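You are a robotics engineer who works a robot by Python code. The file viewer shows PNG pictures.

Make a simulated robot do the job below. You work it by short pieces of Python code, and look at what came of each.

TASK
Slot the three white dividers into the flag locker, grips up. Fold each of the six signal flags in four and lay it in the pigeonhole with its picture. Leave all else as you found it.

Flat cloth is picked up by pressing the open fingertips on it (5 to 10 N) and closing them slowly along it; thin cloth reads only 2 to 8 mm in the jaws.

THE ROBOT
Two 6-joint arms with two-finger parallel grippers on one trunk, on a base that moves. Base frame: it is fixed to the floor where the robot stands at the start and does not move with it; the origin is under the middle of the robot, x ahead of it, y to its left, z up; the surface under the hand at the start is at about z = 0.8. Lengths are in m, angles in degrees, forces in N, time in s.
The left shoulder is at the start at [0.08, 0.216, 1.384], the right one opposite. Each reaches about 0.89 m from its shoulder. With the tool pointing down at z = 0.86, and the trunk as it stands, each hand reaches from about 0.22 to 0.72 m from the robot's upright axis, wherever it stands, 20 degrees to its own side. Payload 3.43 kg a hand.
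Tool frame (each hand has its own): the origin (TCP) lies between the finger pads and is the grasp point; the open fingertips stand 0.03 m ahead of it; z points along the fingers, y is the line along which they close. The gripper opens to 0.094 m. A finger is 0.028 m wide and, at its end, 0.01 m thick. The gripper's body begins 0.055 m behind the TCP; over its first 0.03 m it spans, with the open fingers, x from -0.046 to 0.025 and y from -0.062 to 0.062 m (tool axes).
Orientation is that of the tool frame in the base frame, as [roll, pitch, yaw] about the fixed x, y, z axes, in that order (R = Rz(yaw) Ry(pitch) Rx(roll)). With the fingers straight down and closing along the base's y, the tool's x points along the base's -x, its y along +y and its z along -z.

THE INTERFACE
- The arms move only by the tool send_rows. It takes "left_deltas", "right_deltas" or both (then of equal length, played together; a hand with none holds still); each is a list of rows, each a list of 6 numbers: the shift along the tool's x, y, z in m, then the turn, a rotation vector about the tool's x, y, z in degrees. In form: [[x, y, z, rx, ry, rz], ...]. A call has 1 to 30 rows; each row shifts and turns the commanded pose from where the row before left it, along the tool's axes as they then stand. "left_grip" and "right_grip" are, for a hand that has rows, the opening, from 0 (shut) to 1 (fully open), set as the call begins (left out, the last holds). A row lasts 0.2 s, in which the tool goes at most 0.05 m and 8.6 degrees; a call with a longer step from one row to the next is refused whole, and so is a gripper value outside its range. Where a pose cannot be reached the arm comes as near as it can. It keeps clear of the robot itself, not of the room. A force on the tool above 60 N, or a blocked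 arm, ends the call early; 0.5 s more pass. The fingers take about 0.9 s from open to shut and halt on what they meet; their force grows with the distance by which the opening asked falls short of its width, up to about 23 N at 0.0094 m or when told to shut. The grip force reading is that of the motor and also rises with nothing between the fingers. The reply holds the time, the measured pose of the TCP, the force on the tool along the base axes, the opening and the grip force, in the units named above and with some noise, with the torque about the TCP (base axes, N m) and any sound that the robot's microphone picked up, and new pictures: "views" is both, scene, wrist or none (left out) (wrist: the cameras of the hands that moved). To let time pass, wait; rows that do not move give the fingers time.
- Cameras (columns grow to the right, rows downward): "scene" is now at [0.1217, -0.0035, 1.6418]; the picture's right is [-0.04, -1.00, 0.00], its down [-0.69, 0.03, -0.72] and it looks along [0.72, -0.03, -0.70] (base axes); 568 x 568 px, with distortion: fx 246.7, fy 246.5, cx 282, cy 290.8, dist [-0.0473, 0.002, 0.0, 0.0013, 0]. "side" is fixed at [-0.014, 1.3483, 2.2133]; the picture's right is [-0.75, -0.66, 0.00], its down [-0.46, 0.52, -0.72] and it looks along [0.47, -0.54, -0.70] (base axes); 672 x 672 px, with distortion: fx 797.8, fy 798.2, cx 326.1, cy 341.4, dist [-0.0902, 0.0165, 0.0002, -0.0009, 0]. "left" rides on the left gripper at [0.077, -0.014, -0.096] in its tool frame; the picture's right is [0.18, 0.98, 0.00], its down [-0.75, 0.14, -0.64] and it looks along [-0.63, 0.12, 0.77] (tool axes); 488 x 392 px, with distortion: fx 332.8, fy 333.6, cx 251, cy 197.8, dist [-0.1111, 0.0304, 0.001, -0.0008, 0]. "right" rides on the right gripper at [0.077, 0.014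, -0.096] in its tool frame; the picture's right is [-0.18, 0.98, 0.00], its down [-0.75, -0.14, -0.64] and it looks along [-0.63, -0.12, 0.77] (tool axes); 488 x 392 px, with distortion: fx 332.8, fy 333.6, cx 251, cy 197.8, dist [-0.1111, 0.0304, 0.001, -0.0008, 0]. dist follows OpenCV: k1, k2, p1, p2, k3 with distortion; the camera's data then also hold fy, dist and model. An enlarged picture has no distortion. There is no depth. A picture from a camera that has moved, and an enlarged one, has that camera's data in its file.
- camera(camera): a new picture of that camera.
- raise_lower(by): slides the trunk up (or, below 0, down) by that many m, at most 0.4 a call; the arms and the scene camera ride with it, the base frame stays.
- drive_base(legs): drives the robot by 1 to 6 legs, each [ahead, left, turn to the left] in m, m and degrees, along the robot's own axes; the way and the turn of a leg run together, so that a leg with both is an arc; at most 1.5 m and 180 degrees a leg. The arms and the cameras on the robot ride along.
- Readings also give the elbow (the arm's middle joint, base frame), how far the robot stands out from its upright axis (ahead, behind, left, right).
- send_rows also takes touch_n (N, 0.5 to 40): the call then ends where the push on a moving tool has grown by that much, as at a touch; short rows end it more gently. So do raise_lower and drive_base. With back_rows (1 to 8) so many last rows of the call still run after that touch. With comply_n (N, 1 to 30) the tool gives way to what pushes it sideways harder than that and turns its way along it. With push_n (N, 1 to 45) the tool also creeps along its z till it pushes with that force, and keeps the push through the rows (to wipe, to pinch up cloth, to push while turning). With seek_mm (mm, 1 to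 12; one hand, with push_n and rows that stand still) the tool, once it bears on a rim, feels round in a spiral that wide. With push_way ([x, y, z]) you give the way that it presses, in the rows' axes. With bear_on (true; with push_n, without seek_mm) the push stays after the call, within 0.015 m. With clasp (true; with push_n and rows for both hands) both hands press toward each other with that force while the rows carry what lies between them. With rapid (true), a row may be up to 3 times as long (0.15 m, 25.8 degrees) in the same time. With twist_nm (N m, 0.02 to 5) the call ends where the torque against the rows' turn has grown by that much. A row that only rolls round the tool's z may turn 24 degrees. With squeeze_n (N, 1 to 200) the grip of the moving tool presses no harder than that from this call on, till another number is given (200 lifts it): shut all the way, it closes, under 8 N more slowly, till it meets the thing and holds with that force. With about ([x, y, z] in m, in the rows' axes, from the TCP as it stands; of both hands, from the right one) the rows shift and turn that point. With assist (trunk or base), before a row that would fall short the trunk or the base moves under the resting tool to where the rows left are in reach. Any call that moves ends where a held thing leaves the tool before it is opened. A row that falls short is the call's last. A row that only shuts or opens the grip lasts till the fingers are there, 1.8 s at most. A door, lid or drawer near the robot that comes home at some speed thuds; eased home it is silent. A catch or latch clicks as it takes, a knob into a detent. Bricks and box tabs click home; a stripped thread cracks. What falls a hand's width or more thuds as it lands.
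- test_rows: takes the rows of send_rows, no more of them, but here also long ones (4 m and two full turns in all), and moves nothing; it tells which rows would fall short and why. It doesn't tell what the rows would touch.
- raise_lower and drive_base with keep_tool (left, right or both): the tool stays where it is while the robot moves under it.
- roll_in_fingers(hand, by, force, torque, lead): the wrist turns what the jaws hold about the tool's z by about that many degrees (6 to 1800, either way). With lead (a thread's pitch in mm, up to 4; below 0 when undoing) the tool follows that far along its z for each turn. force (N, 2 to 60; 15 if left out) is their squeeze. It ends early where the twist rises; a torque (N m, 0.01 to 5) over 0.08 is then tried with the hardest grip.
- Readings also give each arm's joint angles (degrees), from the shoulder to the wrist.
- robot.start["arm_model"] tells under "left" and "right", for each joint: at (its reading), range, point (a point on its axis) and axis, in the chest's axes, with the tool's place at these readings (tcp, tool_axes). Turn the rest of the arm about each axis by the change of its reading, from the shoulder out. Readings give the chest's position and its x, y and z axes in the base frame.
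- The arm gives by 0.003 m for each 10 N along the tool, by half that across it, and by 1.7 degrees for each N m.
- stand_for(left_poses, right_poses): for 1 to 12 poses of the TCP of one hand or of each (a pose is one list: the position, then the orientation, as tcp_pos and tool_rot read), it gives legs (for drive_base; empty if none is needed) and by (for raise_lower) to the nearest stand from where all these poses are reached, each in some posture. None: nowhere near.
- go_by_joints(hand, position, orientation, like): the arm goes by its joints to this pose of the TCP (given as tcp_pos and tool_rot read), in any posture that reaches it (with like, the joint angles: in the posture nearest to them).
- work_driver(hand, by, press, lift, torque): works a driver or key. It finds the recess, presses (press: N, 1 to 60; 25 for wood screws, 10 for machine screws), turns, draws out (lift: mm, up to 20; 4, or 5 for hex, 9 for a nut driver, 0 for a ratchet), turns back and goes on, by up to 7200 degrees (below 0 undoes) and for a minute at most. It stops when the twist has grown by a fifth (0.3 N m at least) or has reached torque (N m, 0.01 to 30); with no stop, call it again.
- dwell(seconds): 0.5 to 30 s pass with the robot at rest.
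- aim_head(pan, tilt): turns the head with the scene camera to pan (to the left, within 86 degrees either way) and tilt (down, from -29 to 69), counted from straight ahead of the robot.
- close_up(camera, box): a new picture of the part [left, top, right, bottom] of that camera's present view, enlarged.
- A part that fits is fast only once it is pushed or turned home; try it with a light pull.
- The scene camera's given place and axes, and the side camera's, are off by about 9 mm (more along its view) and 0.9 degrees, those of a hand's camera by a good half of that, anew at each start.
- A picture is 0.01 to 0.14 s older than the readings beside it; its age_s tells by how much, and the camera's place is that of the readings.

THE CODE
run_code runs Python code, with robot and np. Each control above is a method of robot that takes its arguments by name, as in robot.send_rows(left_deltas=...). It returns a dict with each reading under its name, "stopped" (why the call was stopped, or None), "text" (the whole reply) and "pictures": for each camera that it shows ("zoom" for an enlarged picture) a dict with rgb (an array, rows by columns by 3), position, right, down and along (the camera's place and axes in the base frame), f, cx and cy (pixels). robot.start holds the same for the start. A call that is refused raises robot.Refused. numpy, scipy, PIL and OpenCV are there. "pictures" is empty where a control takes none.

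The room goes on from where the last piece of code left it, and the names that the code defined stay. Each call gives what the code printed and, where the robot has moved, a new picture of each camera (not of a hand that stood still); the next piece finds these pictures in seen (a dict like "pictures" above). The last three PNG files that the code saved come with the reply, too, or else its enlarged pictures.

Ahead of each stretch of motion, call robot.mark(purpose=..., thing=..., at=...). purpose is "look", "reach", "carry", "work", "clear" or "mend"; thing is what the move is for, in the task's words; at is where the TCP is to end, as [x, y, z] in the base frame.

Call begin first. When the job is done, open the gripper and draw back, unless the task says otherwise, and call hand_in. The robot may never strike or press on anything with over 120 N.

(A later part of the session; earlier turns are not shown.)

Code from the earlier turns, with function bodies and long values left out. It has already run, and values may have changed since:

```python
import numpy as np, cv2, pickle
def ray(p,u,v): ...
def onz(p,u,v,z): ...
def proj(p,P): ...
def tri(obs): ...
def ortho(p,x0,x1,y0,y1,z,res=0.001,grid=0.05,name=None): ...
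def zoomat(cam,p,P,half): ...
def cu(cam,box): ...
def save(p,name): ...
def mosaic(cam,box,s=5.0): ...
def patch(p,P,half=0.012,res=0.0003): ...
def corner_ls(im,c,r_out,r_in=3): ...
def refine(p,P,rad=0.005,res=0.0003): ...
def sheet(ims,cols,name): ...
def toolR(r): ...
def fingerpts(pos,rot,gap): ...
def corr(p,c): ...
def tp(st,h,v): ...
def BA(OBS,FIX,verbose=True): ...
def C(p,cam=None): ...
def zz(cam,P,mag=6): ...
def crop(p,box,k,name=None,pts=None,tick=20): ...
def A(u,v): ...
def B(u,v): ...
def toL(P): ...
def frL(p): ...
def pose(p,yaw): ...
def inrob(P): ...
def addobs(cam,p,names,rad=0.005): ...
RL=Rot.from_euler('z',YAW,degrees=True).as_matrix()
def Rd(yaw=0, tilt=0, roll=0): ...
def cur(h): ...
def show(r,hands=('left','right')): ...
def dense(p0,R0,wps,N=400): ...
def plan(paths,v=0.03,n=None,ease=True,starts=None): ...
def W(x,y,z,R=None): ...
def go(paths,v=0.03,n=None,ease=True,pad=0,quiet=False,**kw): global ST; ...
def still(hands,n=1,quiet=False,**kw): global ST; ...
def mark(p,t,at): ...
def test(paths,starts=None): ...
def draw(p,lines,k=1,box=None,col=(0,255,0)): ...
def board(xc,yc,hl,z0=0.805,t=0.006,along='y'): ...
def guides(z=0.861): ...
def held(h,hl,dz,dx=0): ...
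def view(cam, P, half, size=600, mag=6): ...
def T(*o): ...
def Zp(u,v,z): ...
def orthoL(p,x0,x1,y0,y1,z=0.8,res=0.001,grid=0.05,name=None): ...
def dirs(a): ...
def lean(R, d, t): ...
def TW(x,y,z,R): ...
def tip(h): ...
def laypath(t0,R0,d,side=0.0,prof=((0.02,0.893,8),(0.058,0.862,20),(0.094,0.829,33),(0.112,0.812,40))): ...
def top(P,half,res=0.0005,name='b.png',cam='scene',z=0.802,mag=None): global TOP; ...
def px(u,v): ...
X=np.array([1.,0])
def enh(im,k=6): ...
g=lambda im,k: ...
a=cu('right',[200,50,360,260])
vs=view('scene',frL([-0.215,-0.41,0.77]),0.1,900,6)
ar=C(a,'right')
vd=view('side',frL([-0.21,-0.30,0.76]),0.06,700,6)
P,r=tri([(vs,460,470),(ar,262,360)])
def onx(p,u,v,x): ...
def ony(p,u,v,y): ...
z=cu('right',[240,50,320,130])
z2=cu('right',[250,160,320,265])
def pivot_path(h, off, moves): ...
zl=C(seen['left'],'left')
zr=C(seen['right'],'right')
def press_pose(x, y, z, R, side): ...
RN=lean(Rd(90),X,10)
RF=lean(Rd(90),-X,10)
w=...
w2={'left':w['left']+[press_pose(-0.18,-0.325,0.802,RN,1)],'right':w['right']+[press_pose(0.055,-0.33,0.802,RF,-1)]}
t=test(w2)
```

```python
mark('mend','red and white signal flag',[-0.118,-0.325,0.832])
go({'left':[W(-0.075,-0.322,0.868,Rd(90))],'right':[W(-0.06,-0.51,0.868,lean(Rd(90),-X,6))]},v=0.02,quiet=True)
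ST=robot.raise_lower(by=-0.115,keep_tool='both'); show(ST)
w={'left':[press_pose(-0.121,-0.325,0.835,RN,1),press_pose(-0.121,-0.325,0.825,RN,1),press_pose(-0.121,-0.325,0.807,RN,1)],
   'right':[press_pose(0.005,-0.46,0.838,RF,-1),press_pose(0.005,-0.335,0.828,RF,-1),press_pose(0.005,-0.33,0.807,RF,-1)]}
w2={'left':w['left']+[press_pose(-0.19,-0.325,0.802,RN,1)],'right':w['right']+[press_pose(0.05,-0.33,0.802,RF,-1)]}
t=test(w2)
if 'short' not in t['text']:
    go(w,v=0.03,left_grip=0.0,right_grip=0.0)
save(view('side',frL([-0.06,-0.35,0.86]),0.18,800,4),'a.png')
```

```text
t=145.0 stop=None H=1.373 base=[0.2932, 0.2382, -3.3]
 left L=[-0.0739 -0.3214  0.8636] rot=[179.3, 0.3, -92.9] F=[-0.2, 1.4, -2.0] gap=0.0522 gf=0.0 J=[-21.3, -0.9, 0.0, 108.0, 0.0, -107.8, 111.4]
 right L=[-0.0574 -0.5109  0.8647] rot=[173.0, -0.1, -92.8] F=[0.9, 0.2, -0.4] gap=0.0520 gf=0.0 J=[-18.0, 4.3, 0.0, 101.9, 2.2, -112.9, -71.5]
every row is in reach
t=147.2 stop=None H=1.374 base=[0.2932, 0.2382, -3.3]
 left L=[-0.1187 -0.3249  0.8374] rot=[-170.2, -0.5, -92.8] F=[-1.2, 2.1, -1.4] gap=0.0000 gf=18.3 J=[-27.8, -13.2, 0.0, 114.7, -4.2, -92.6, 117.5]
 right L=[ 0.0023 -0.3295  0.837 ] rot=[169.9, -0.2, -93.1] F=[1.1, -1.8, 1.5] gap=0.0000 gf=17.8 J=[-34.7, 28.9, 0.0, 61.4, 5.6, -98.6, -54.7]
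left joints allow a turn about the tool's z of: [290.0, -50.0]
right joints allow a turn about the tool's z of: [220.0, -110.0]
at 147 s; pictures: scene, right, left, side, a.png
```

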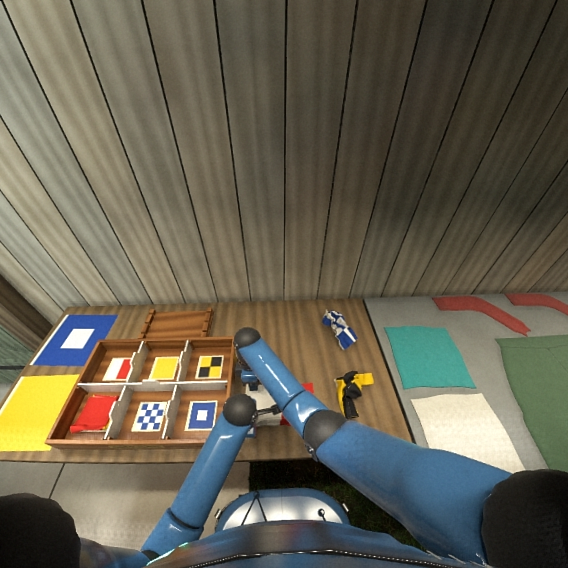

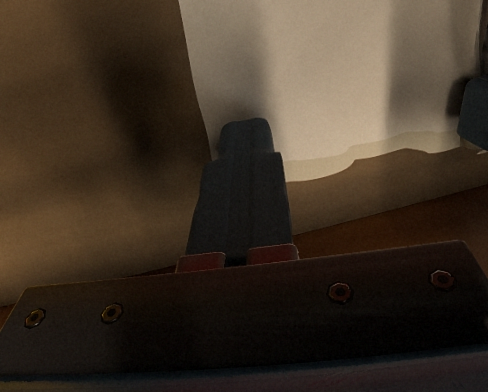

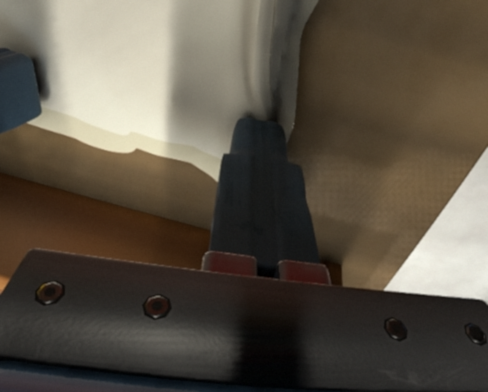

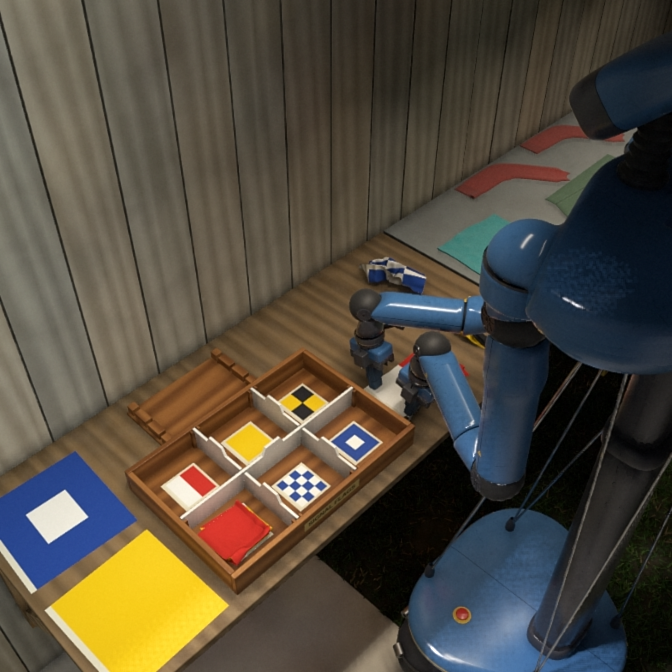

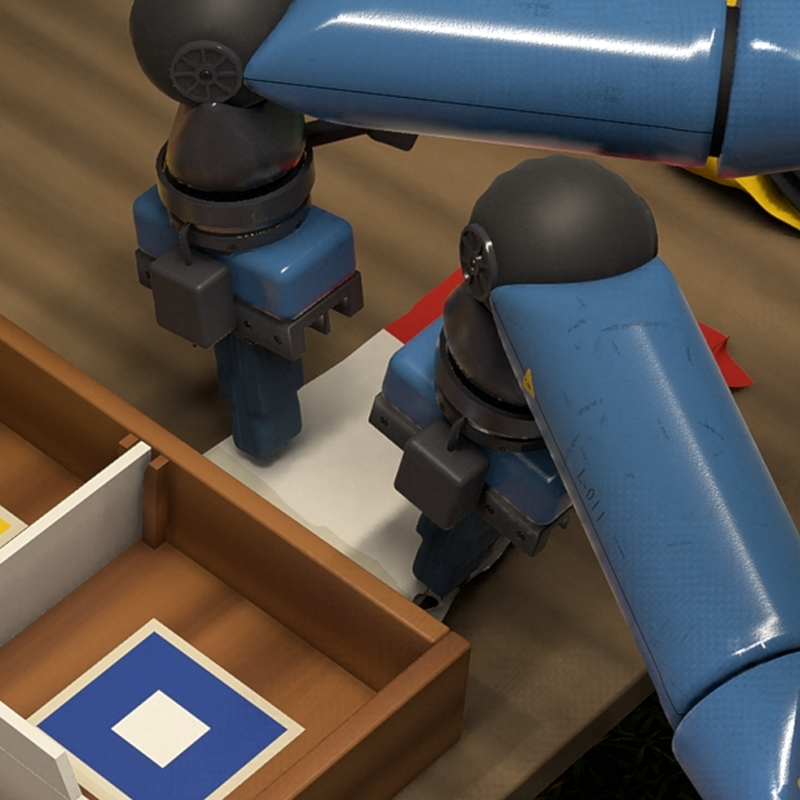

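```python
still(['left','right'],6,push_n=8,quiet=True)
def slide(d,v=0.006,push=8,**k):
    w={h:[(cur(h)[0]+RL@np.array([x[0],x[1],0]),None)] for h,x in d.items()}
    return go(w,v=v,push_n=push,**k)
slide({'left':(-0.04,0),'right':(0.03,0)})
save(view('side',frL([-0.06,-0.38,0.82]),0.18,800,4),'a.png')
top([-0.07,-0.41],0.16,0.0004,'b.png');
```

```text
t=150.7 stop=None H=1.374 base=[0.2932, 0.2382, -3.3]
 left L=[-0.155  -0.3264  0.8318] rot=[-169.4, -0.2, -92.9] F=[5.8, 3.1, 11.3] gap=0.0000 gf=17.1 J=[-32.5, -18.4, 0.0, 117.6, -5.5, -90.3, 122.2]
 right L=[ 0.0299 -0.3294  0.832 ] rot=[170.0, -0.1, -93.2] F=[-2.8, -0.1, 9.4] gap=0.0000 gf=18.4 J=[-32.9, 34.5, 0.0, 50.8, 5.4, -93.8, -57.0]
left joints allow a turn about the tool's z of: [290.0, -50.0]
right joints allow a turn about the tool's z of: [230.0, -110.0]
at 151 s; pictures: scene, right, left, side, a.png, b.png
```

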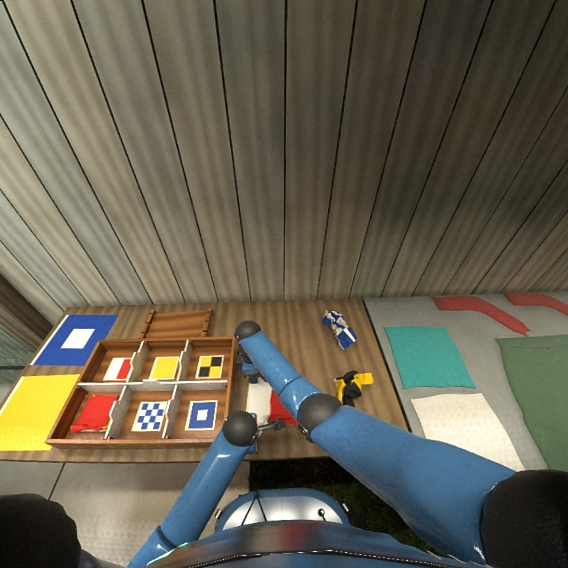

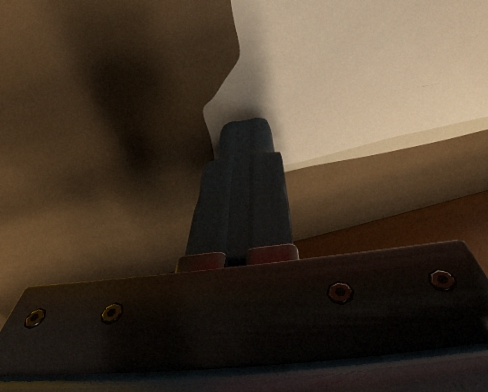

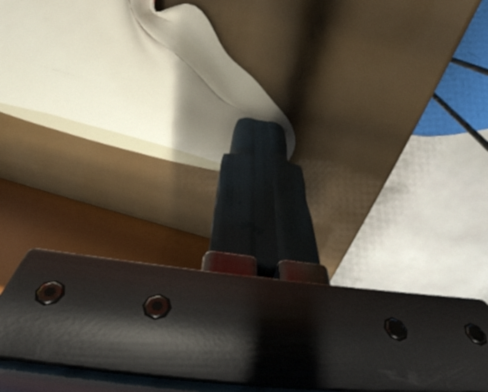

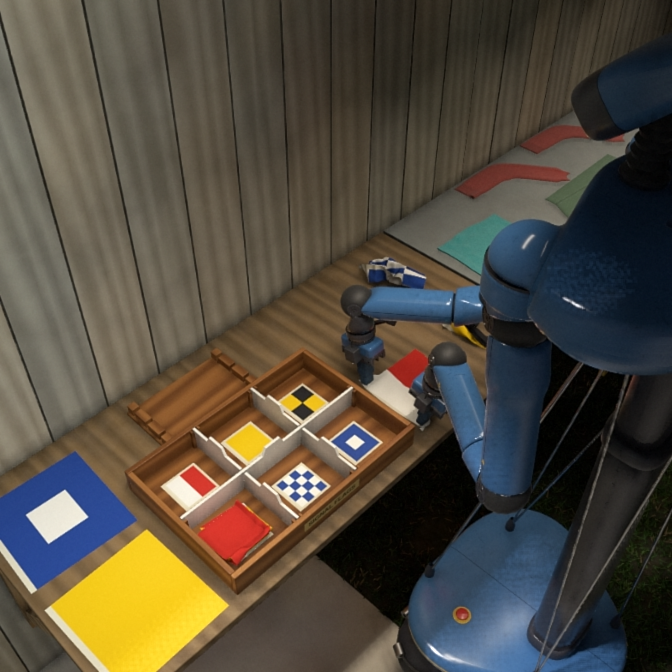

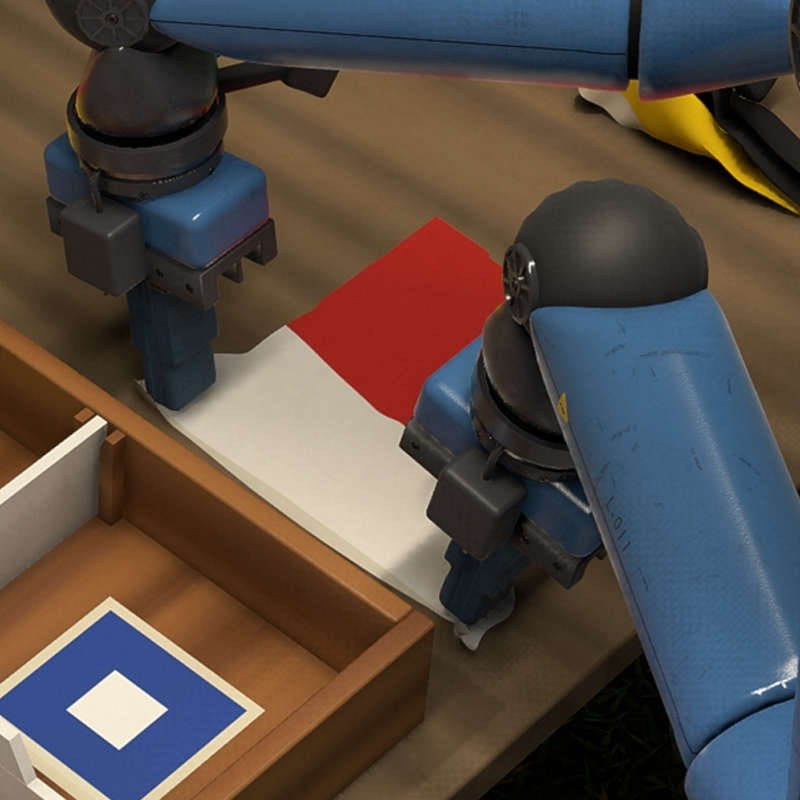

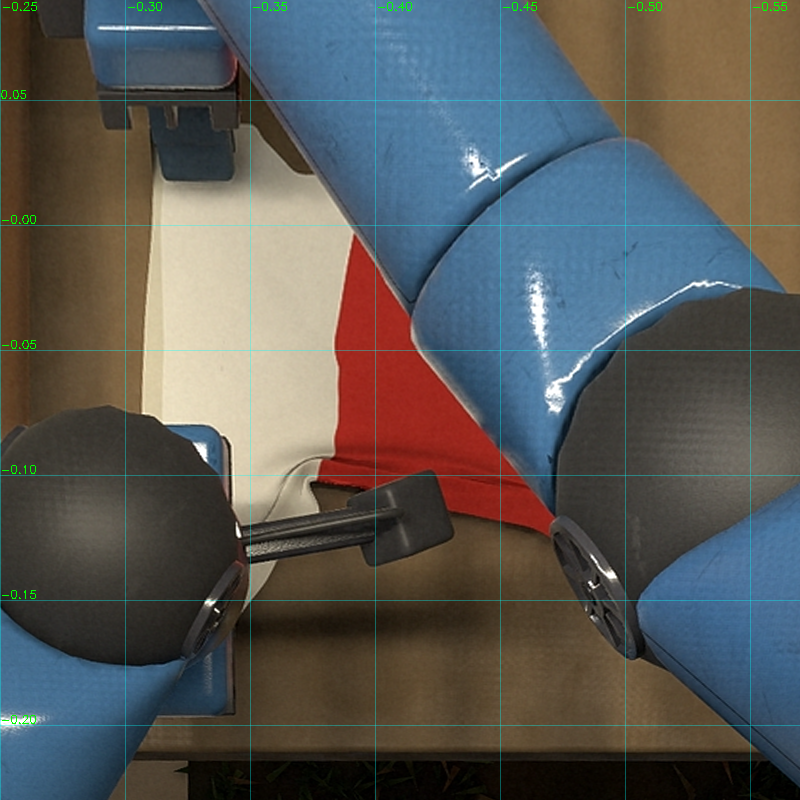

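```python
slide({'left':(-0.02,0),'right':(0.016,0)})
save(view('side',frL([-0.06,-0.38,0.82]),0.18,800,4),'a.png')
a=toL(cur('left')[0]); b=toL(cur('right')[0])
go({'left':[W(a[0],a[1],0.865)],'right':[W(b[0],b[1],0.865)]},v=0.015)
save(view('side',frL([-0.06,-0.38,0.82]),0.18,800,4),'c.png')
top([-0.07,-0.41],0.16,0.0004,'b.png');
```

```text
t=152.1 stop=None H=1.374 base=[0.2932, 0.2382, -3.3]
 left L=[-0.174  -0.3268  0.8319] rot=[-169.2, -0.3, -92.9] F=[7.1, 0.8, 12.1] gap=0.0000 gf=17.0 J=[-35.2, -21.1, 0.0, 119.6, -5.9, -89.6, 124.9]
 right L=[ 0.0459 -0.3293  0.8319] rot=[169.8, -0.1, -93.1] F=[-4.7, 0.5, 12.3] gap=0.0000 gf=18.1 J=[-32.1, 38.3, 0.0, 43.9, 5.3, -91.0, -58.1]
left joints allow a turn about the tool's z of: [290.0, -40.0]
right joints allow a turn about the tool's z of: [230.0, -110.0]
t=153.4 stop=None H=1.374 base=[0.2932, 0.2382, -3.3]
 left L=[-0.1758 -0.325   0.8594] rot=[-170.1, -0.4, -92.8] F=[0.8, 0.9, -2.4] gap=0.0000 gf=17.7 J=[-34.9, -20.9, 0.0, 124.7, -5.4, -95.3, 124.2]
 right L=[ 0.0469 -0.33    0.8601] rot=[169.9, -0.2, -93.2] F=[1.5, -0.4, -1.3] gap=0.0000 gf=18.2 J=[-32.0, 36.4, 0.0, 52.7, 5.2, -97.7, -57.5]
left joints allow a turn about the tool's z of: [290.0, -40.0]
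right joints allow a turn about the tool's z of: [230.0, -110.0]
at 153 s; pictures: scene, right, left, side, a.png, c.png, b.png
```

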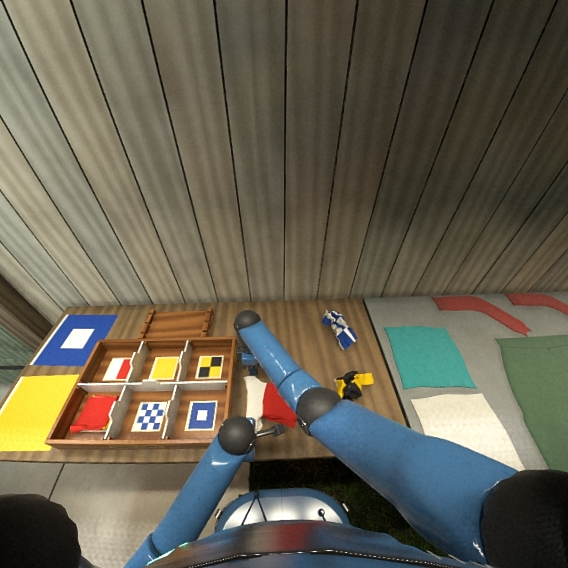

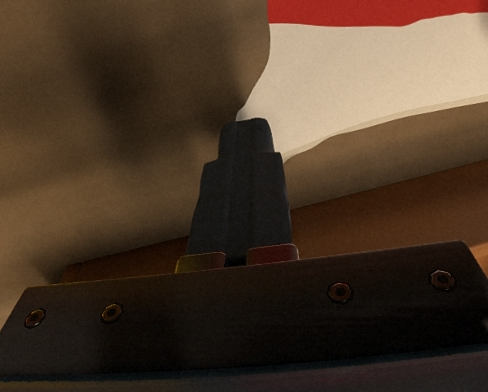

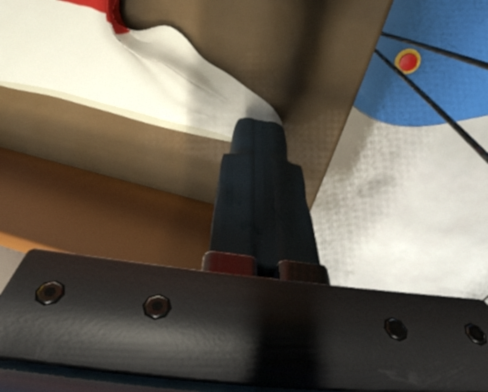

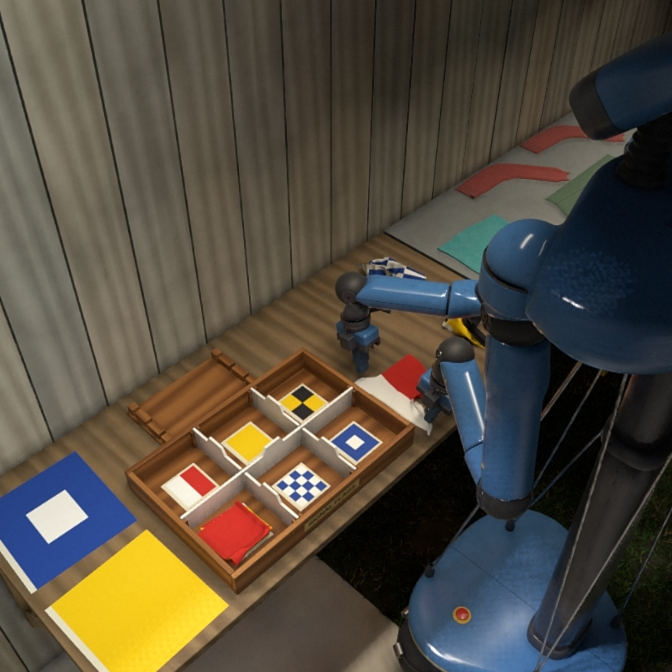

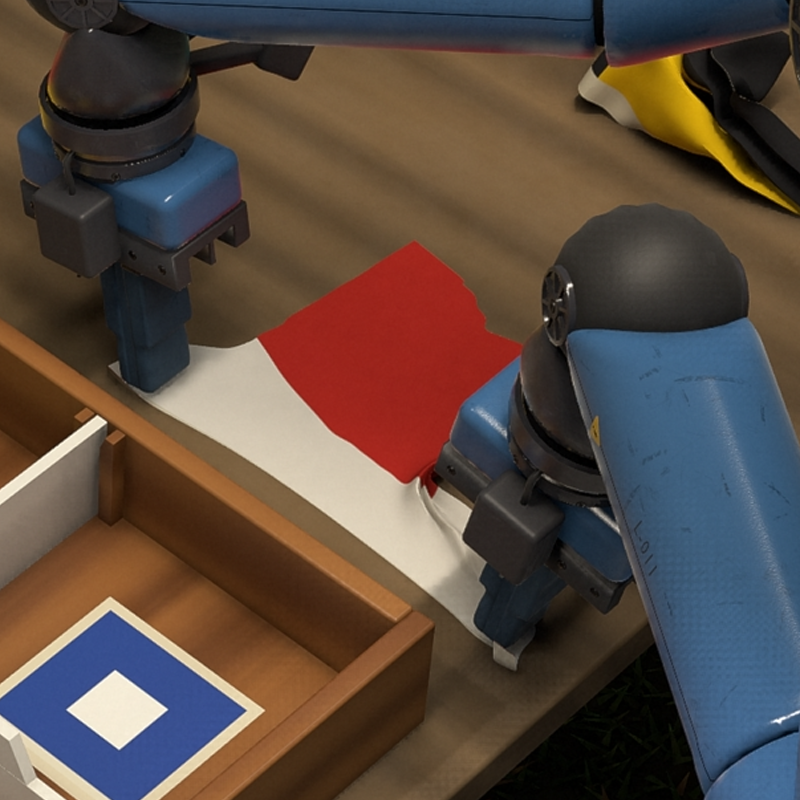

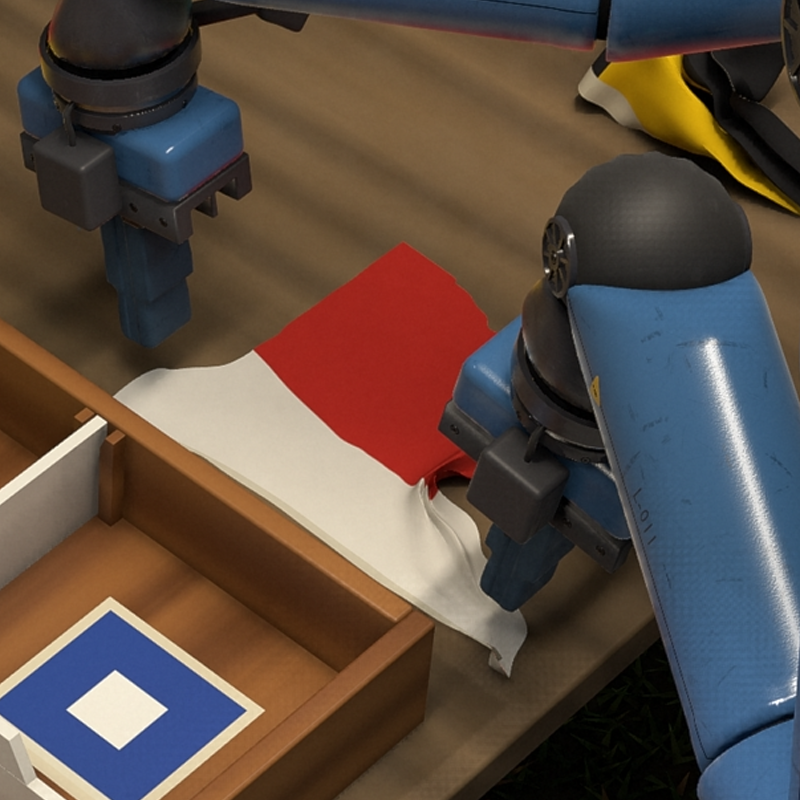

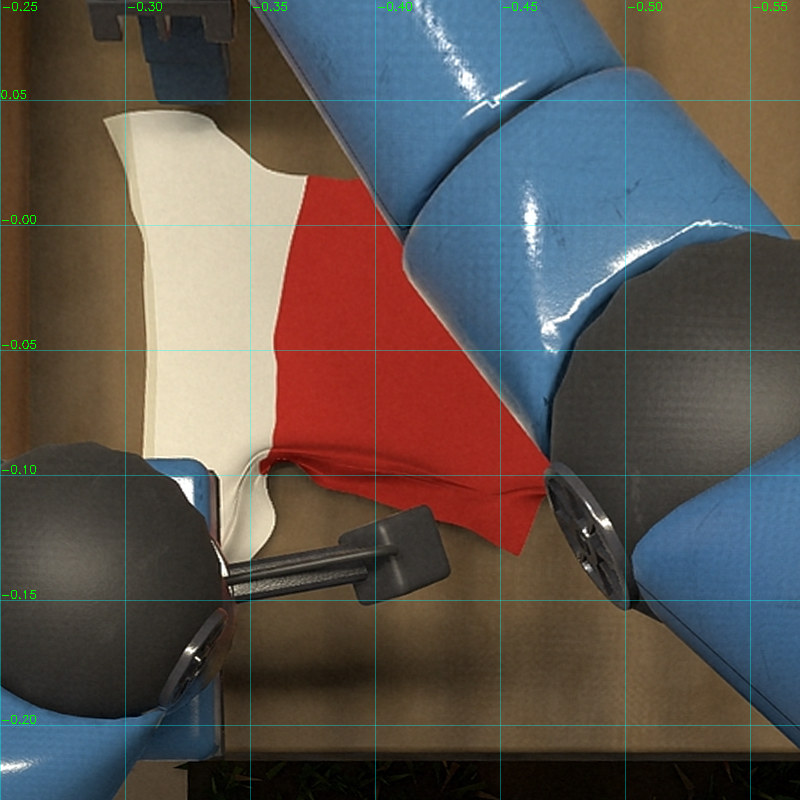

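```python
vd=view('side',frL([-0.17,-0.325,0.805]),0.05,700,6); save(vd,'a.png')
orthoL(vd,-0.22,-0.11,-0.38,-0.27,0.803,0.0002,0.02,'c.png')
top([-0.1,-0.43],0.07,0.0002,'b.png');
```

```text
at 153 s; pictures: a.png, c.png, b.png
```

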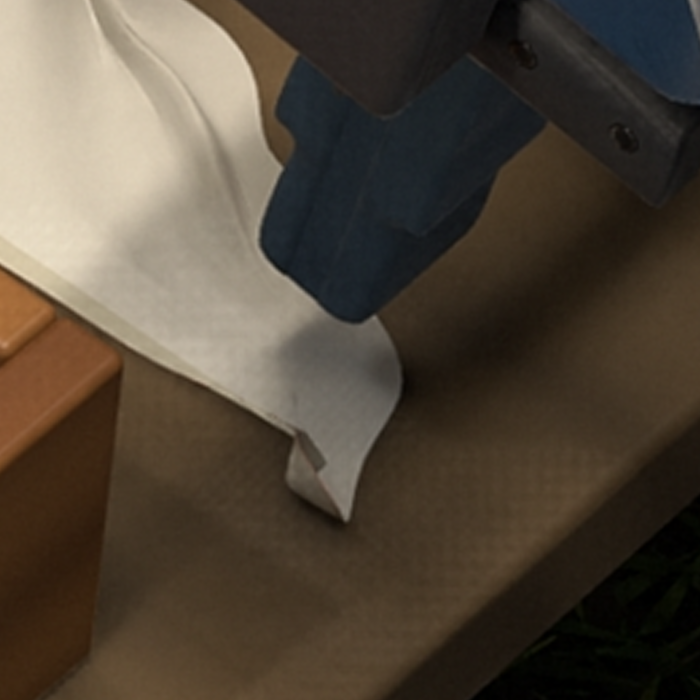

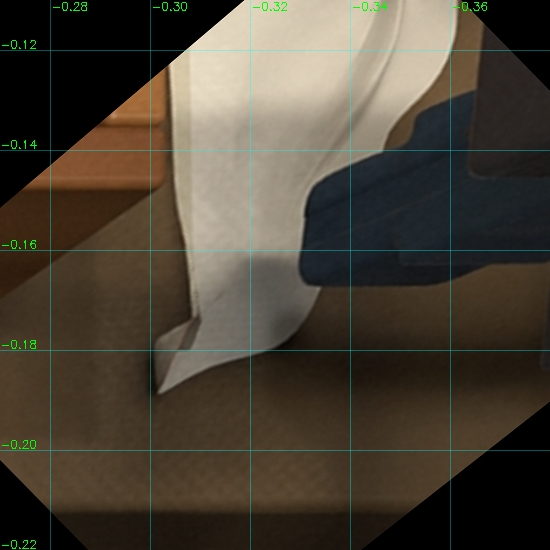

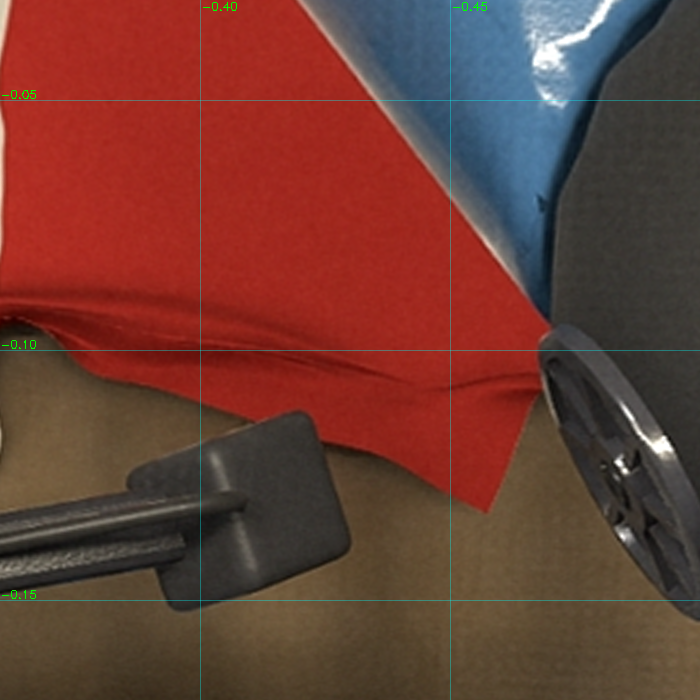

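```python
mark('mend','red and white signal flag',[-0.175,-0.317,0.831])
w={'left':[W(-0.176,-0.321,0.865,Rd(45)),W(-0.175,-0.317,0.86,Rd(0)),W(-0.175,-0.317,0.836)],
   'right':[W(0.01,-0.42,0.87,lean(Rd(90),-X,4)),W(-0.112,-0.453,0.865,Rd(90)),W(-0.112,-0.453,0.836)]}
t=test(w)
if 'short' not in t['text']:
    go(w,v=0.04,left_grip=0.42,right_grip=0.5,quiet=True)
    still(['left','right'],6,push_n=7,quiet=True)
    save(np.hstack([robot.camera(camera=h)['pictures'][h]['rgb'] for h in('left','right')]),'c.png')
    still(['left','right'],8,push_n=7,left_grip=0.0,right_grip=0.0,squeeze_n=7.5)
top([-0.1,-0.41],0.14,0.0004,'b.png');
```

```text
every row is in reach
t=163.2 stop=None H=1.374 base=[0.2932, 0.2382, -3.3]
 left L=[-0.1754 -0.3187  0.8302] rot=[-179.9, 0.5, 176.5] F=[-2.0, -0.8, 7.5] gap=0.0024 gf=7.9 J=[-29.1, -16.9, 0.0, 116.8, -0.1, -99.5, 28.6]
 right L=[-0.1122 -0.4524  0.8309] rot=[-179.6, 0.3, -93.2] F=[2.9, 2.2, 6.9] gap=0.0018 gf=6.6 J=[-31.8, -3.9, 0.0, 105.1, 0.0, -100.8, -58.0]
left_mean force: [-1.5, -0.69, 6.77]
right_mean force: [3.3, 2.73, 6.89]
left joints allow a turn about the tool's z of: [200.0, -140.0]
right joints allow a turn about the tool's z of: [230.0, -110.0]
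at 163 s; pictures: scene, right, left, side, c.png, b.png
```

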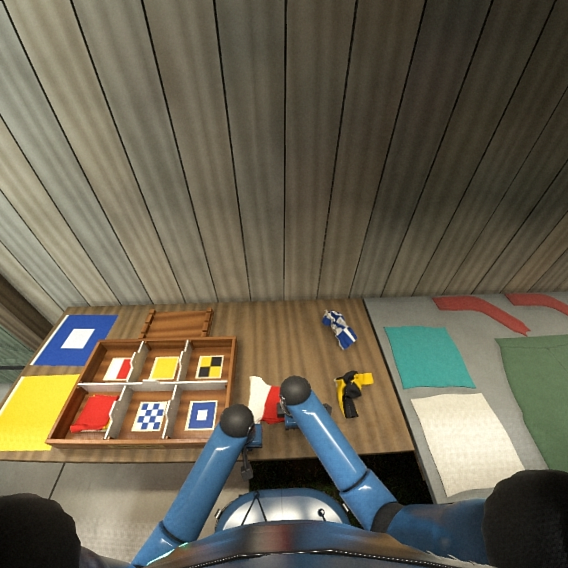

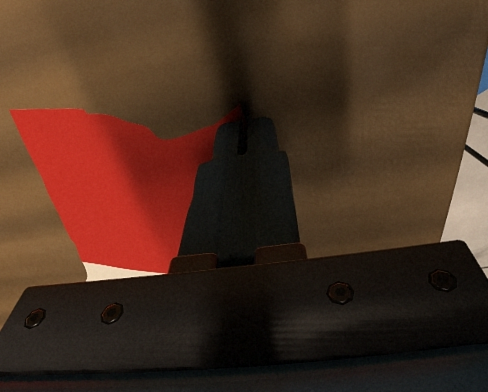

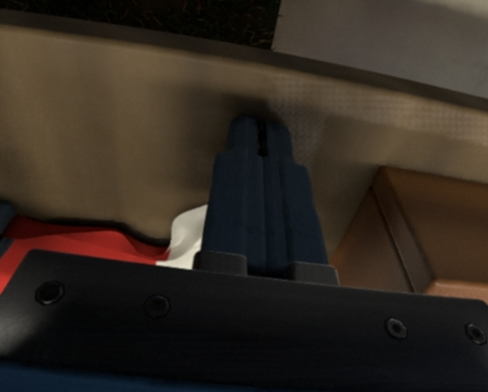

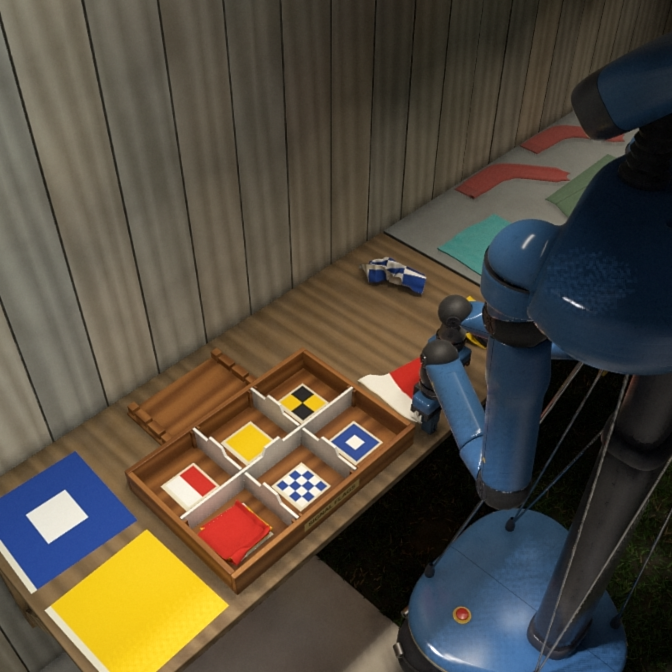

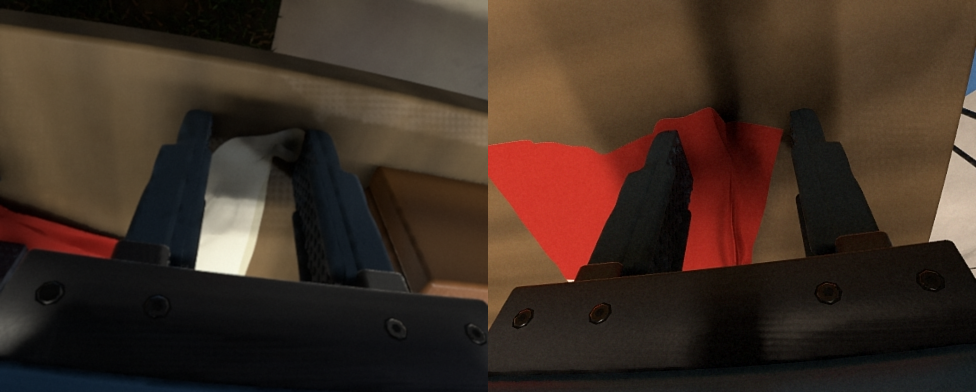

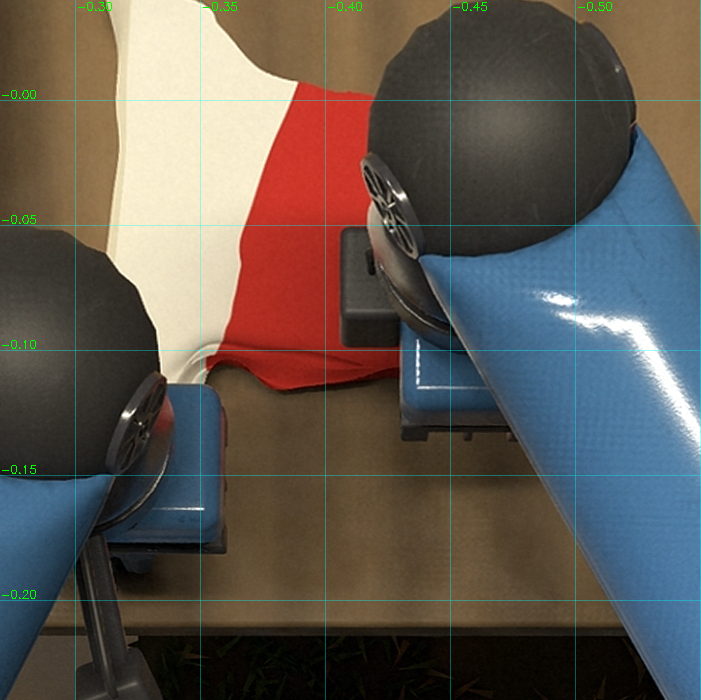

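```python
mark('mend','red and white signal flag',[-0.02,-0.33,1.09])
still(['left','right'],1,quiet=True,left_grip=0.0,right_grip=0.0,squeeze_n=200)
ST=robot.raise_lower(by=0.128,touch_n=10); show(ST)
save(view('side',frL([-0.1,-0.38,0.86]),0.16,800,4),'a.png')
save(view('scene',frL([-0.1,-0.38,0.86]),0.16,800,4),'b.png')
```

```text
t=172.3 stop=None H=1.500 base=[0.2932, 0.2382, -3.3]
 left L=[-0.1753 -0.3174  0.954 ] rot=[180.0, 0.1, 176.5] F=[0.8, 0.9, -1.4] gap=0.0024 gf=8.4 J=[-29.0, -16.9, 0.0, 116.6, -0.1, -99.6, 28.5]
 right L=[-0.1118 -0.4525  0.9549] rot=[-179.9, 0.2, -93.2] F=[0.2, -0.3, -1.8] gap=0.0018 gf=23.3 J=[-31.8, -3.9, 0.0, 104.9, 0.1, -100.8, -57.9]
at 173 s; pictures: scene, right, left, side, a.png, b.png
```

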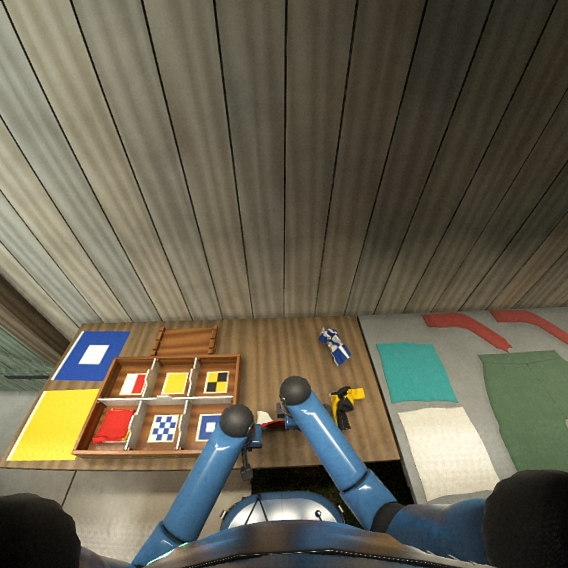

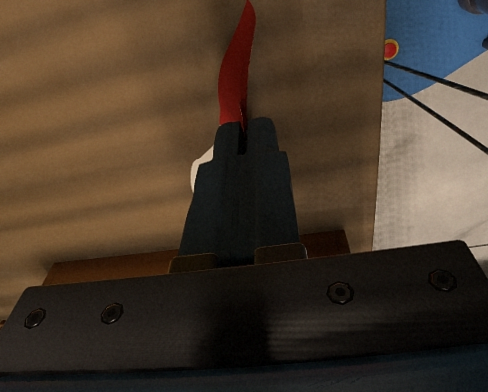

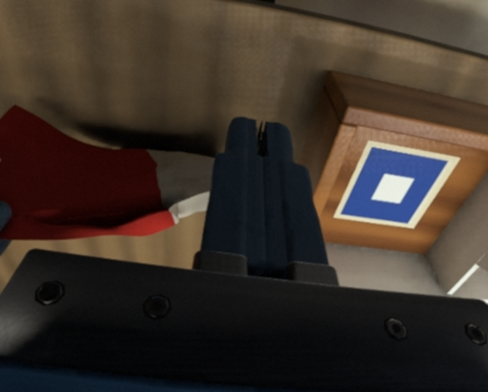

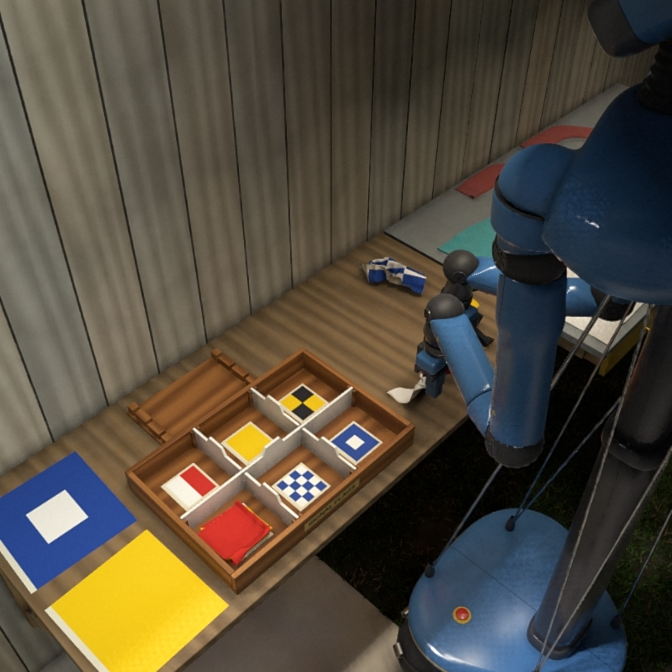

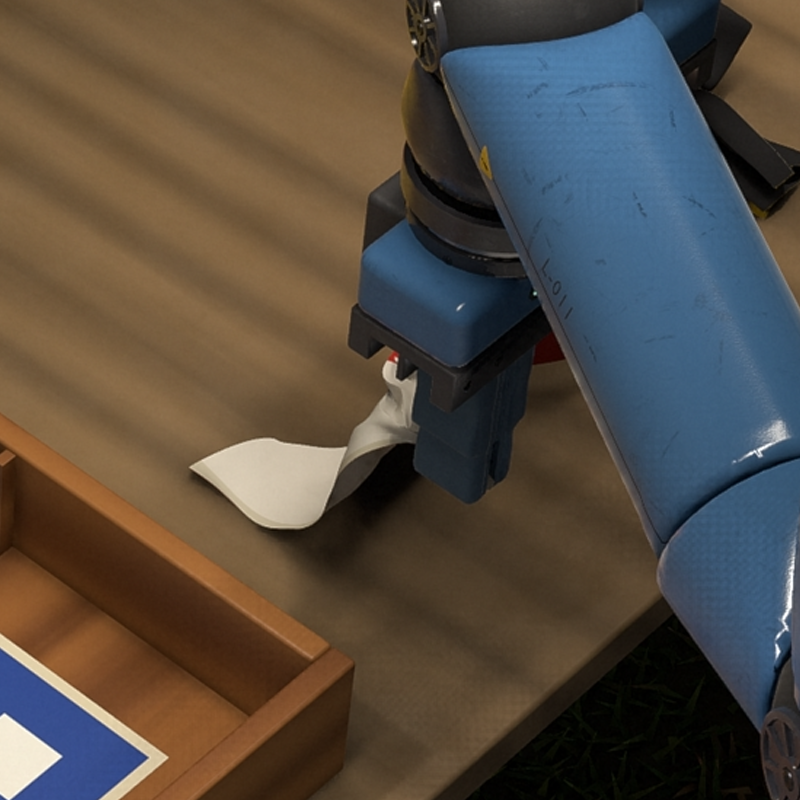

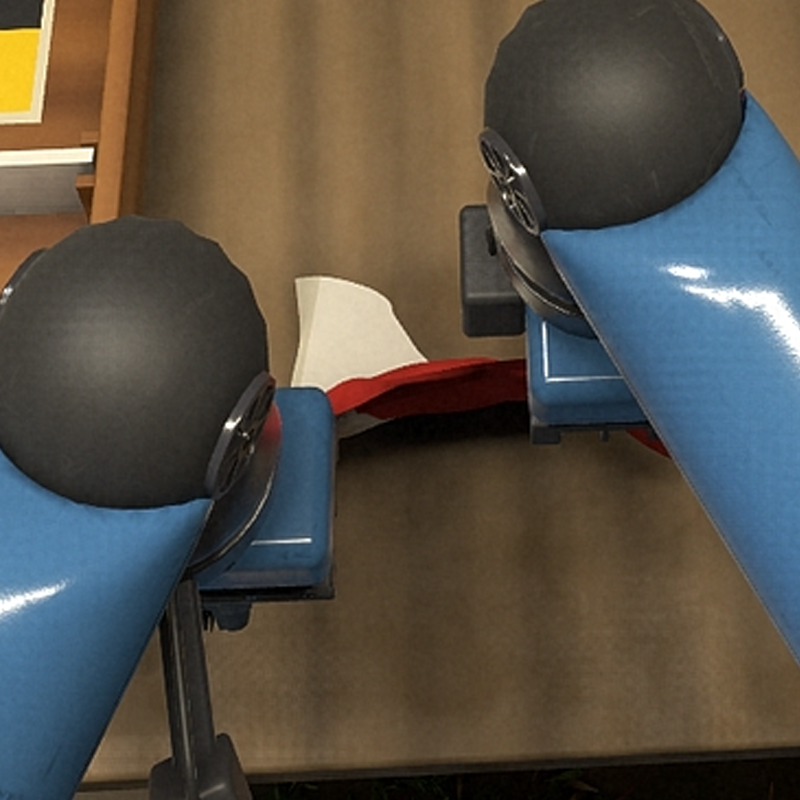

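```python
mark('mend','red and white signal flag',[0.09,-0.315,1.08])
w={'left':[TW(-0.05,-0.325,0.99,lean(Rd(-45),X,12)),TW(0.10,-0.325,1.05,lean(Rd(-90),X,20))],
   'right':[TW(-0.02,-0.48,0.99,lean(Rd(90),X,12)),TW(0.10,-0.505,1.05,lean(Rd(90),X,20))]}
t=test(w)
if 'short' not in t['text']: go(w,v=0.035)
save(view('side',frL([0.1,-0.41,0.96]),0.17,800,4),'a.png')
save(view('scene',frL([0.1,-0.41,0.96]),0.17,800,4),'b.png')
```

```text
every row is in reach
t=177.2 stop=None H=1.500 base=[0.2932, 0.2382, -3.3]
 left L=[ 0.0895 -0.3246  1.0788] rot=[160.1, -0.3, 87.0] F=[-2.0, 0.8, -3.4] gap=0.0024 gf=8.0 J=[-17.4, 15.7, 0.0, 101.3, -6.1, -97.9, -74.6]
 right L=[ 0.0894 -0.5059  1.0786] rot=[-160.0, 0.1, -93.0] F=[-0.9, -0.2, -1.8] gap=0.0018 gf=22.8 J=[-16.4, 15.2, 0.0, 101.9, -5.5, -97.8, -75.3]
left joints allow a turn about the tool's z of: [90.0, -240.0]
right joints allow a turn about the tool's z of: [240.0, -90.0]
at 178 s; pictures: scene, right, left, side, a.png, b.png
```

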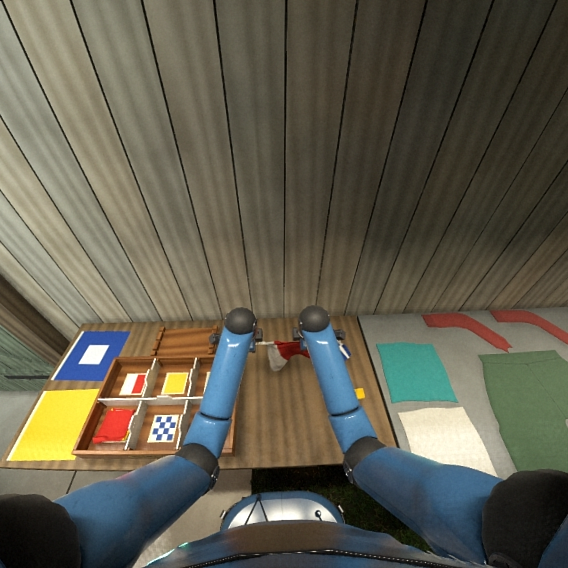

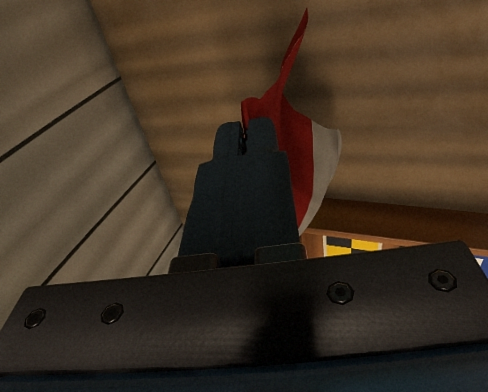

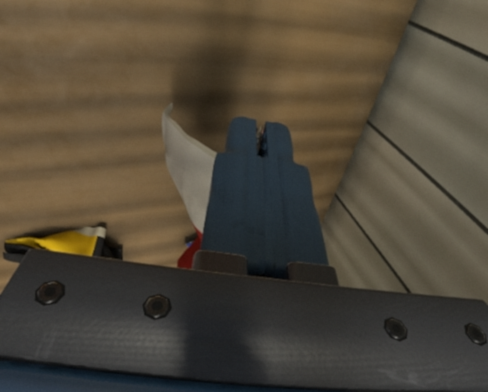

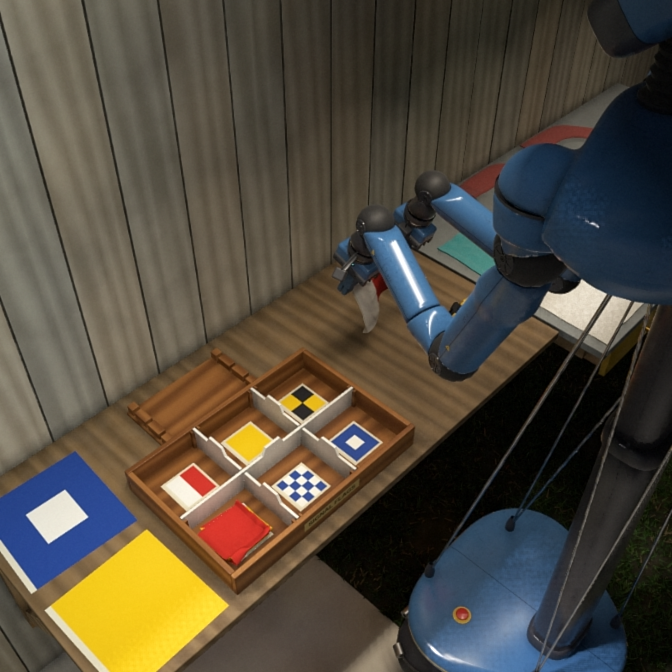

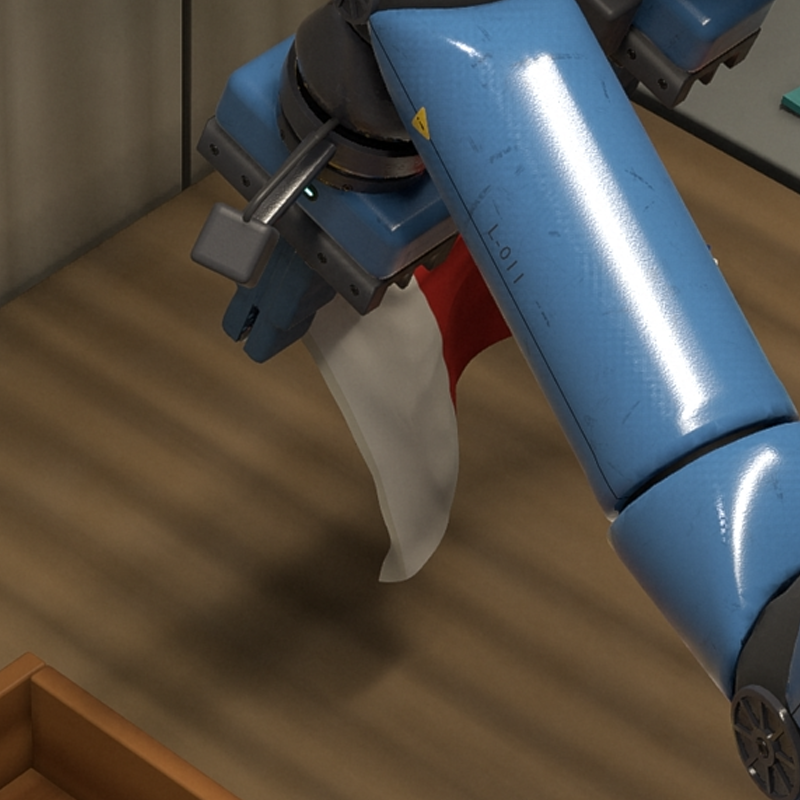

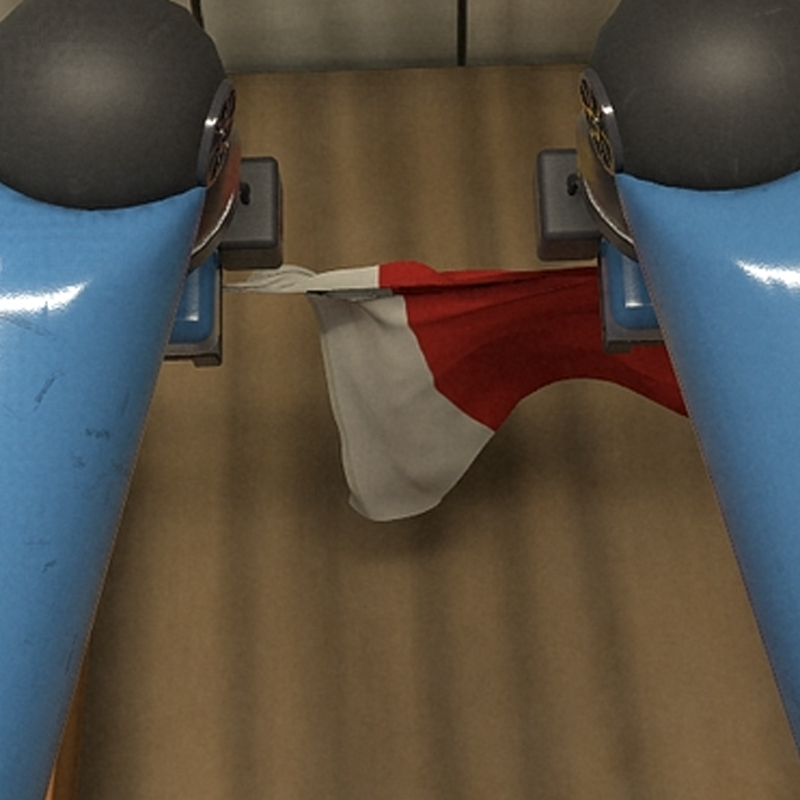

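```python
b0=view('scene',frL([0.1,-0.43,0.98]),0.13,600,5)
ST=robot.dwell(seconds=15); show(ST)
b1=view('scene',frL([0.1,-0.43,0.98]),0.13,600,5)
save(np.hstack([b0['rgb'],b1['rgb']]),'b.png')
z=cu('right',[230,0,370,240]); save(g(z['rgb'],0.55),'c.png')
save(g(view('scene',frL([0.1,-0.40,1.0]),0.06,900,6)['rgb'],0.7),'a.png')
```

```text
t=192.9 stop=None H=1.500 base=[0.2932, 0.2382, -3.3]
 left L=[ 0.09   -0.3247  1.0787] rot=[160.1, -0.2, 87.1] F=[-2.1, 1.0, -3.8] gap=0.0024 gf=7.4 J=[-17.4, 15.7, 0.0, 101.2, -6.1, -97.8, -74.5]
 right L=[ 0.0893 -0.5056  1.0785] rot=[-160.0, 0.1, -93.0] F=[-0.9, -0.1, -1.8] gap=0.0018 gf=23.3 J=[-16.4, 15.2, 0.0, 101.9, -5.5, -97.8, -75.3]
left_mean force: [-1.99, 0.91, -3.79]
right_mean force: [-0.85, -0.17, -1.81]
at 193 s; pictures: scene, side, b.png, c.png, a.png
```

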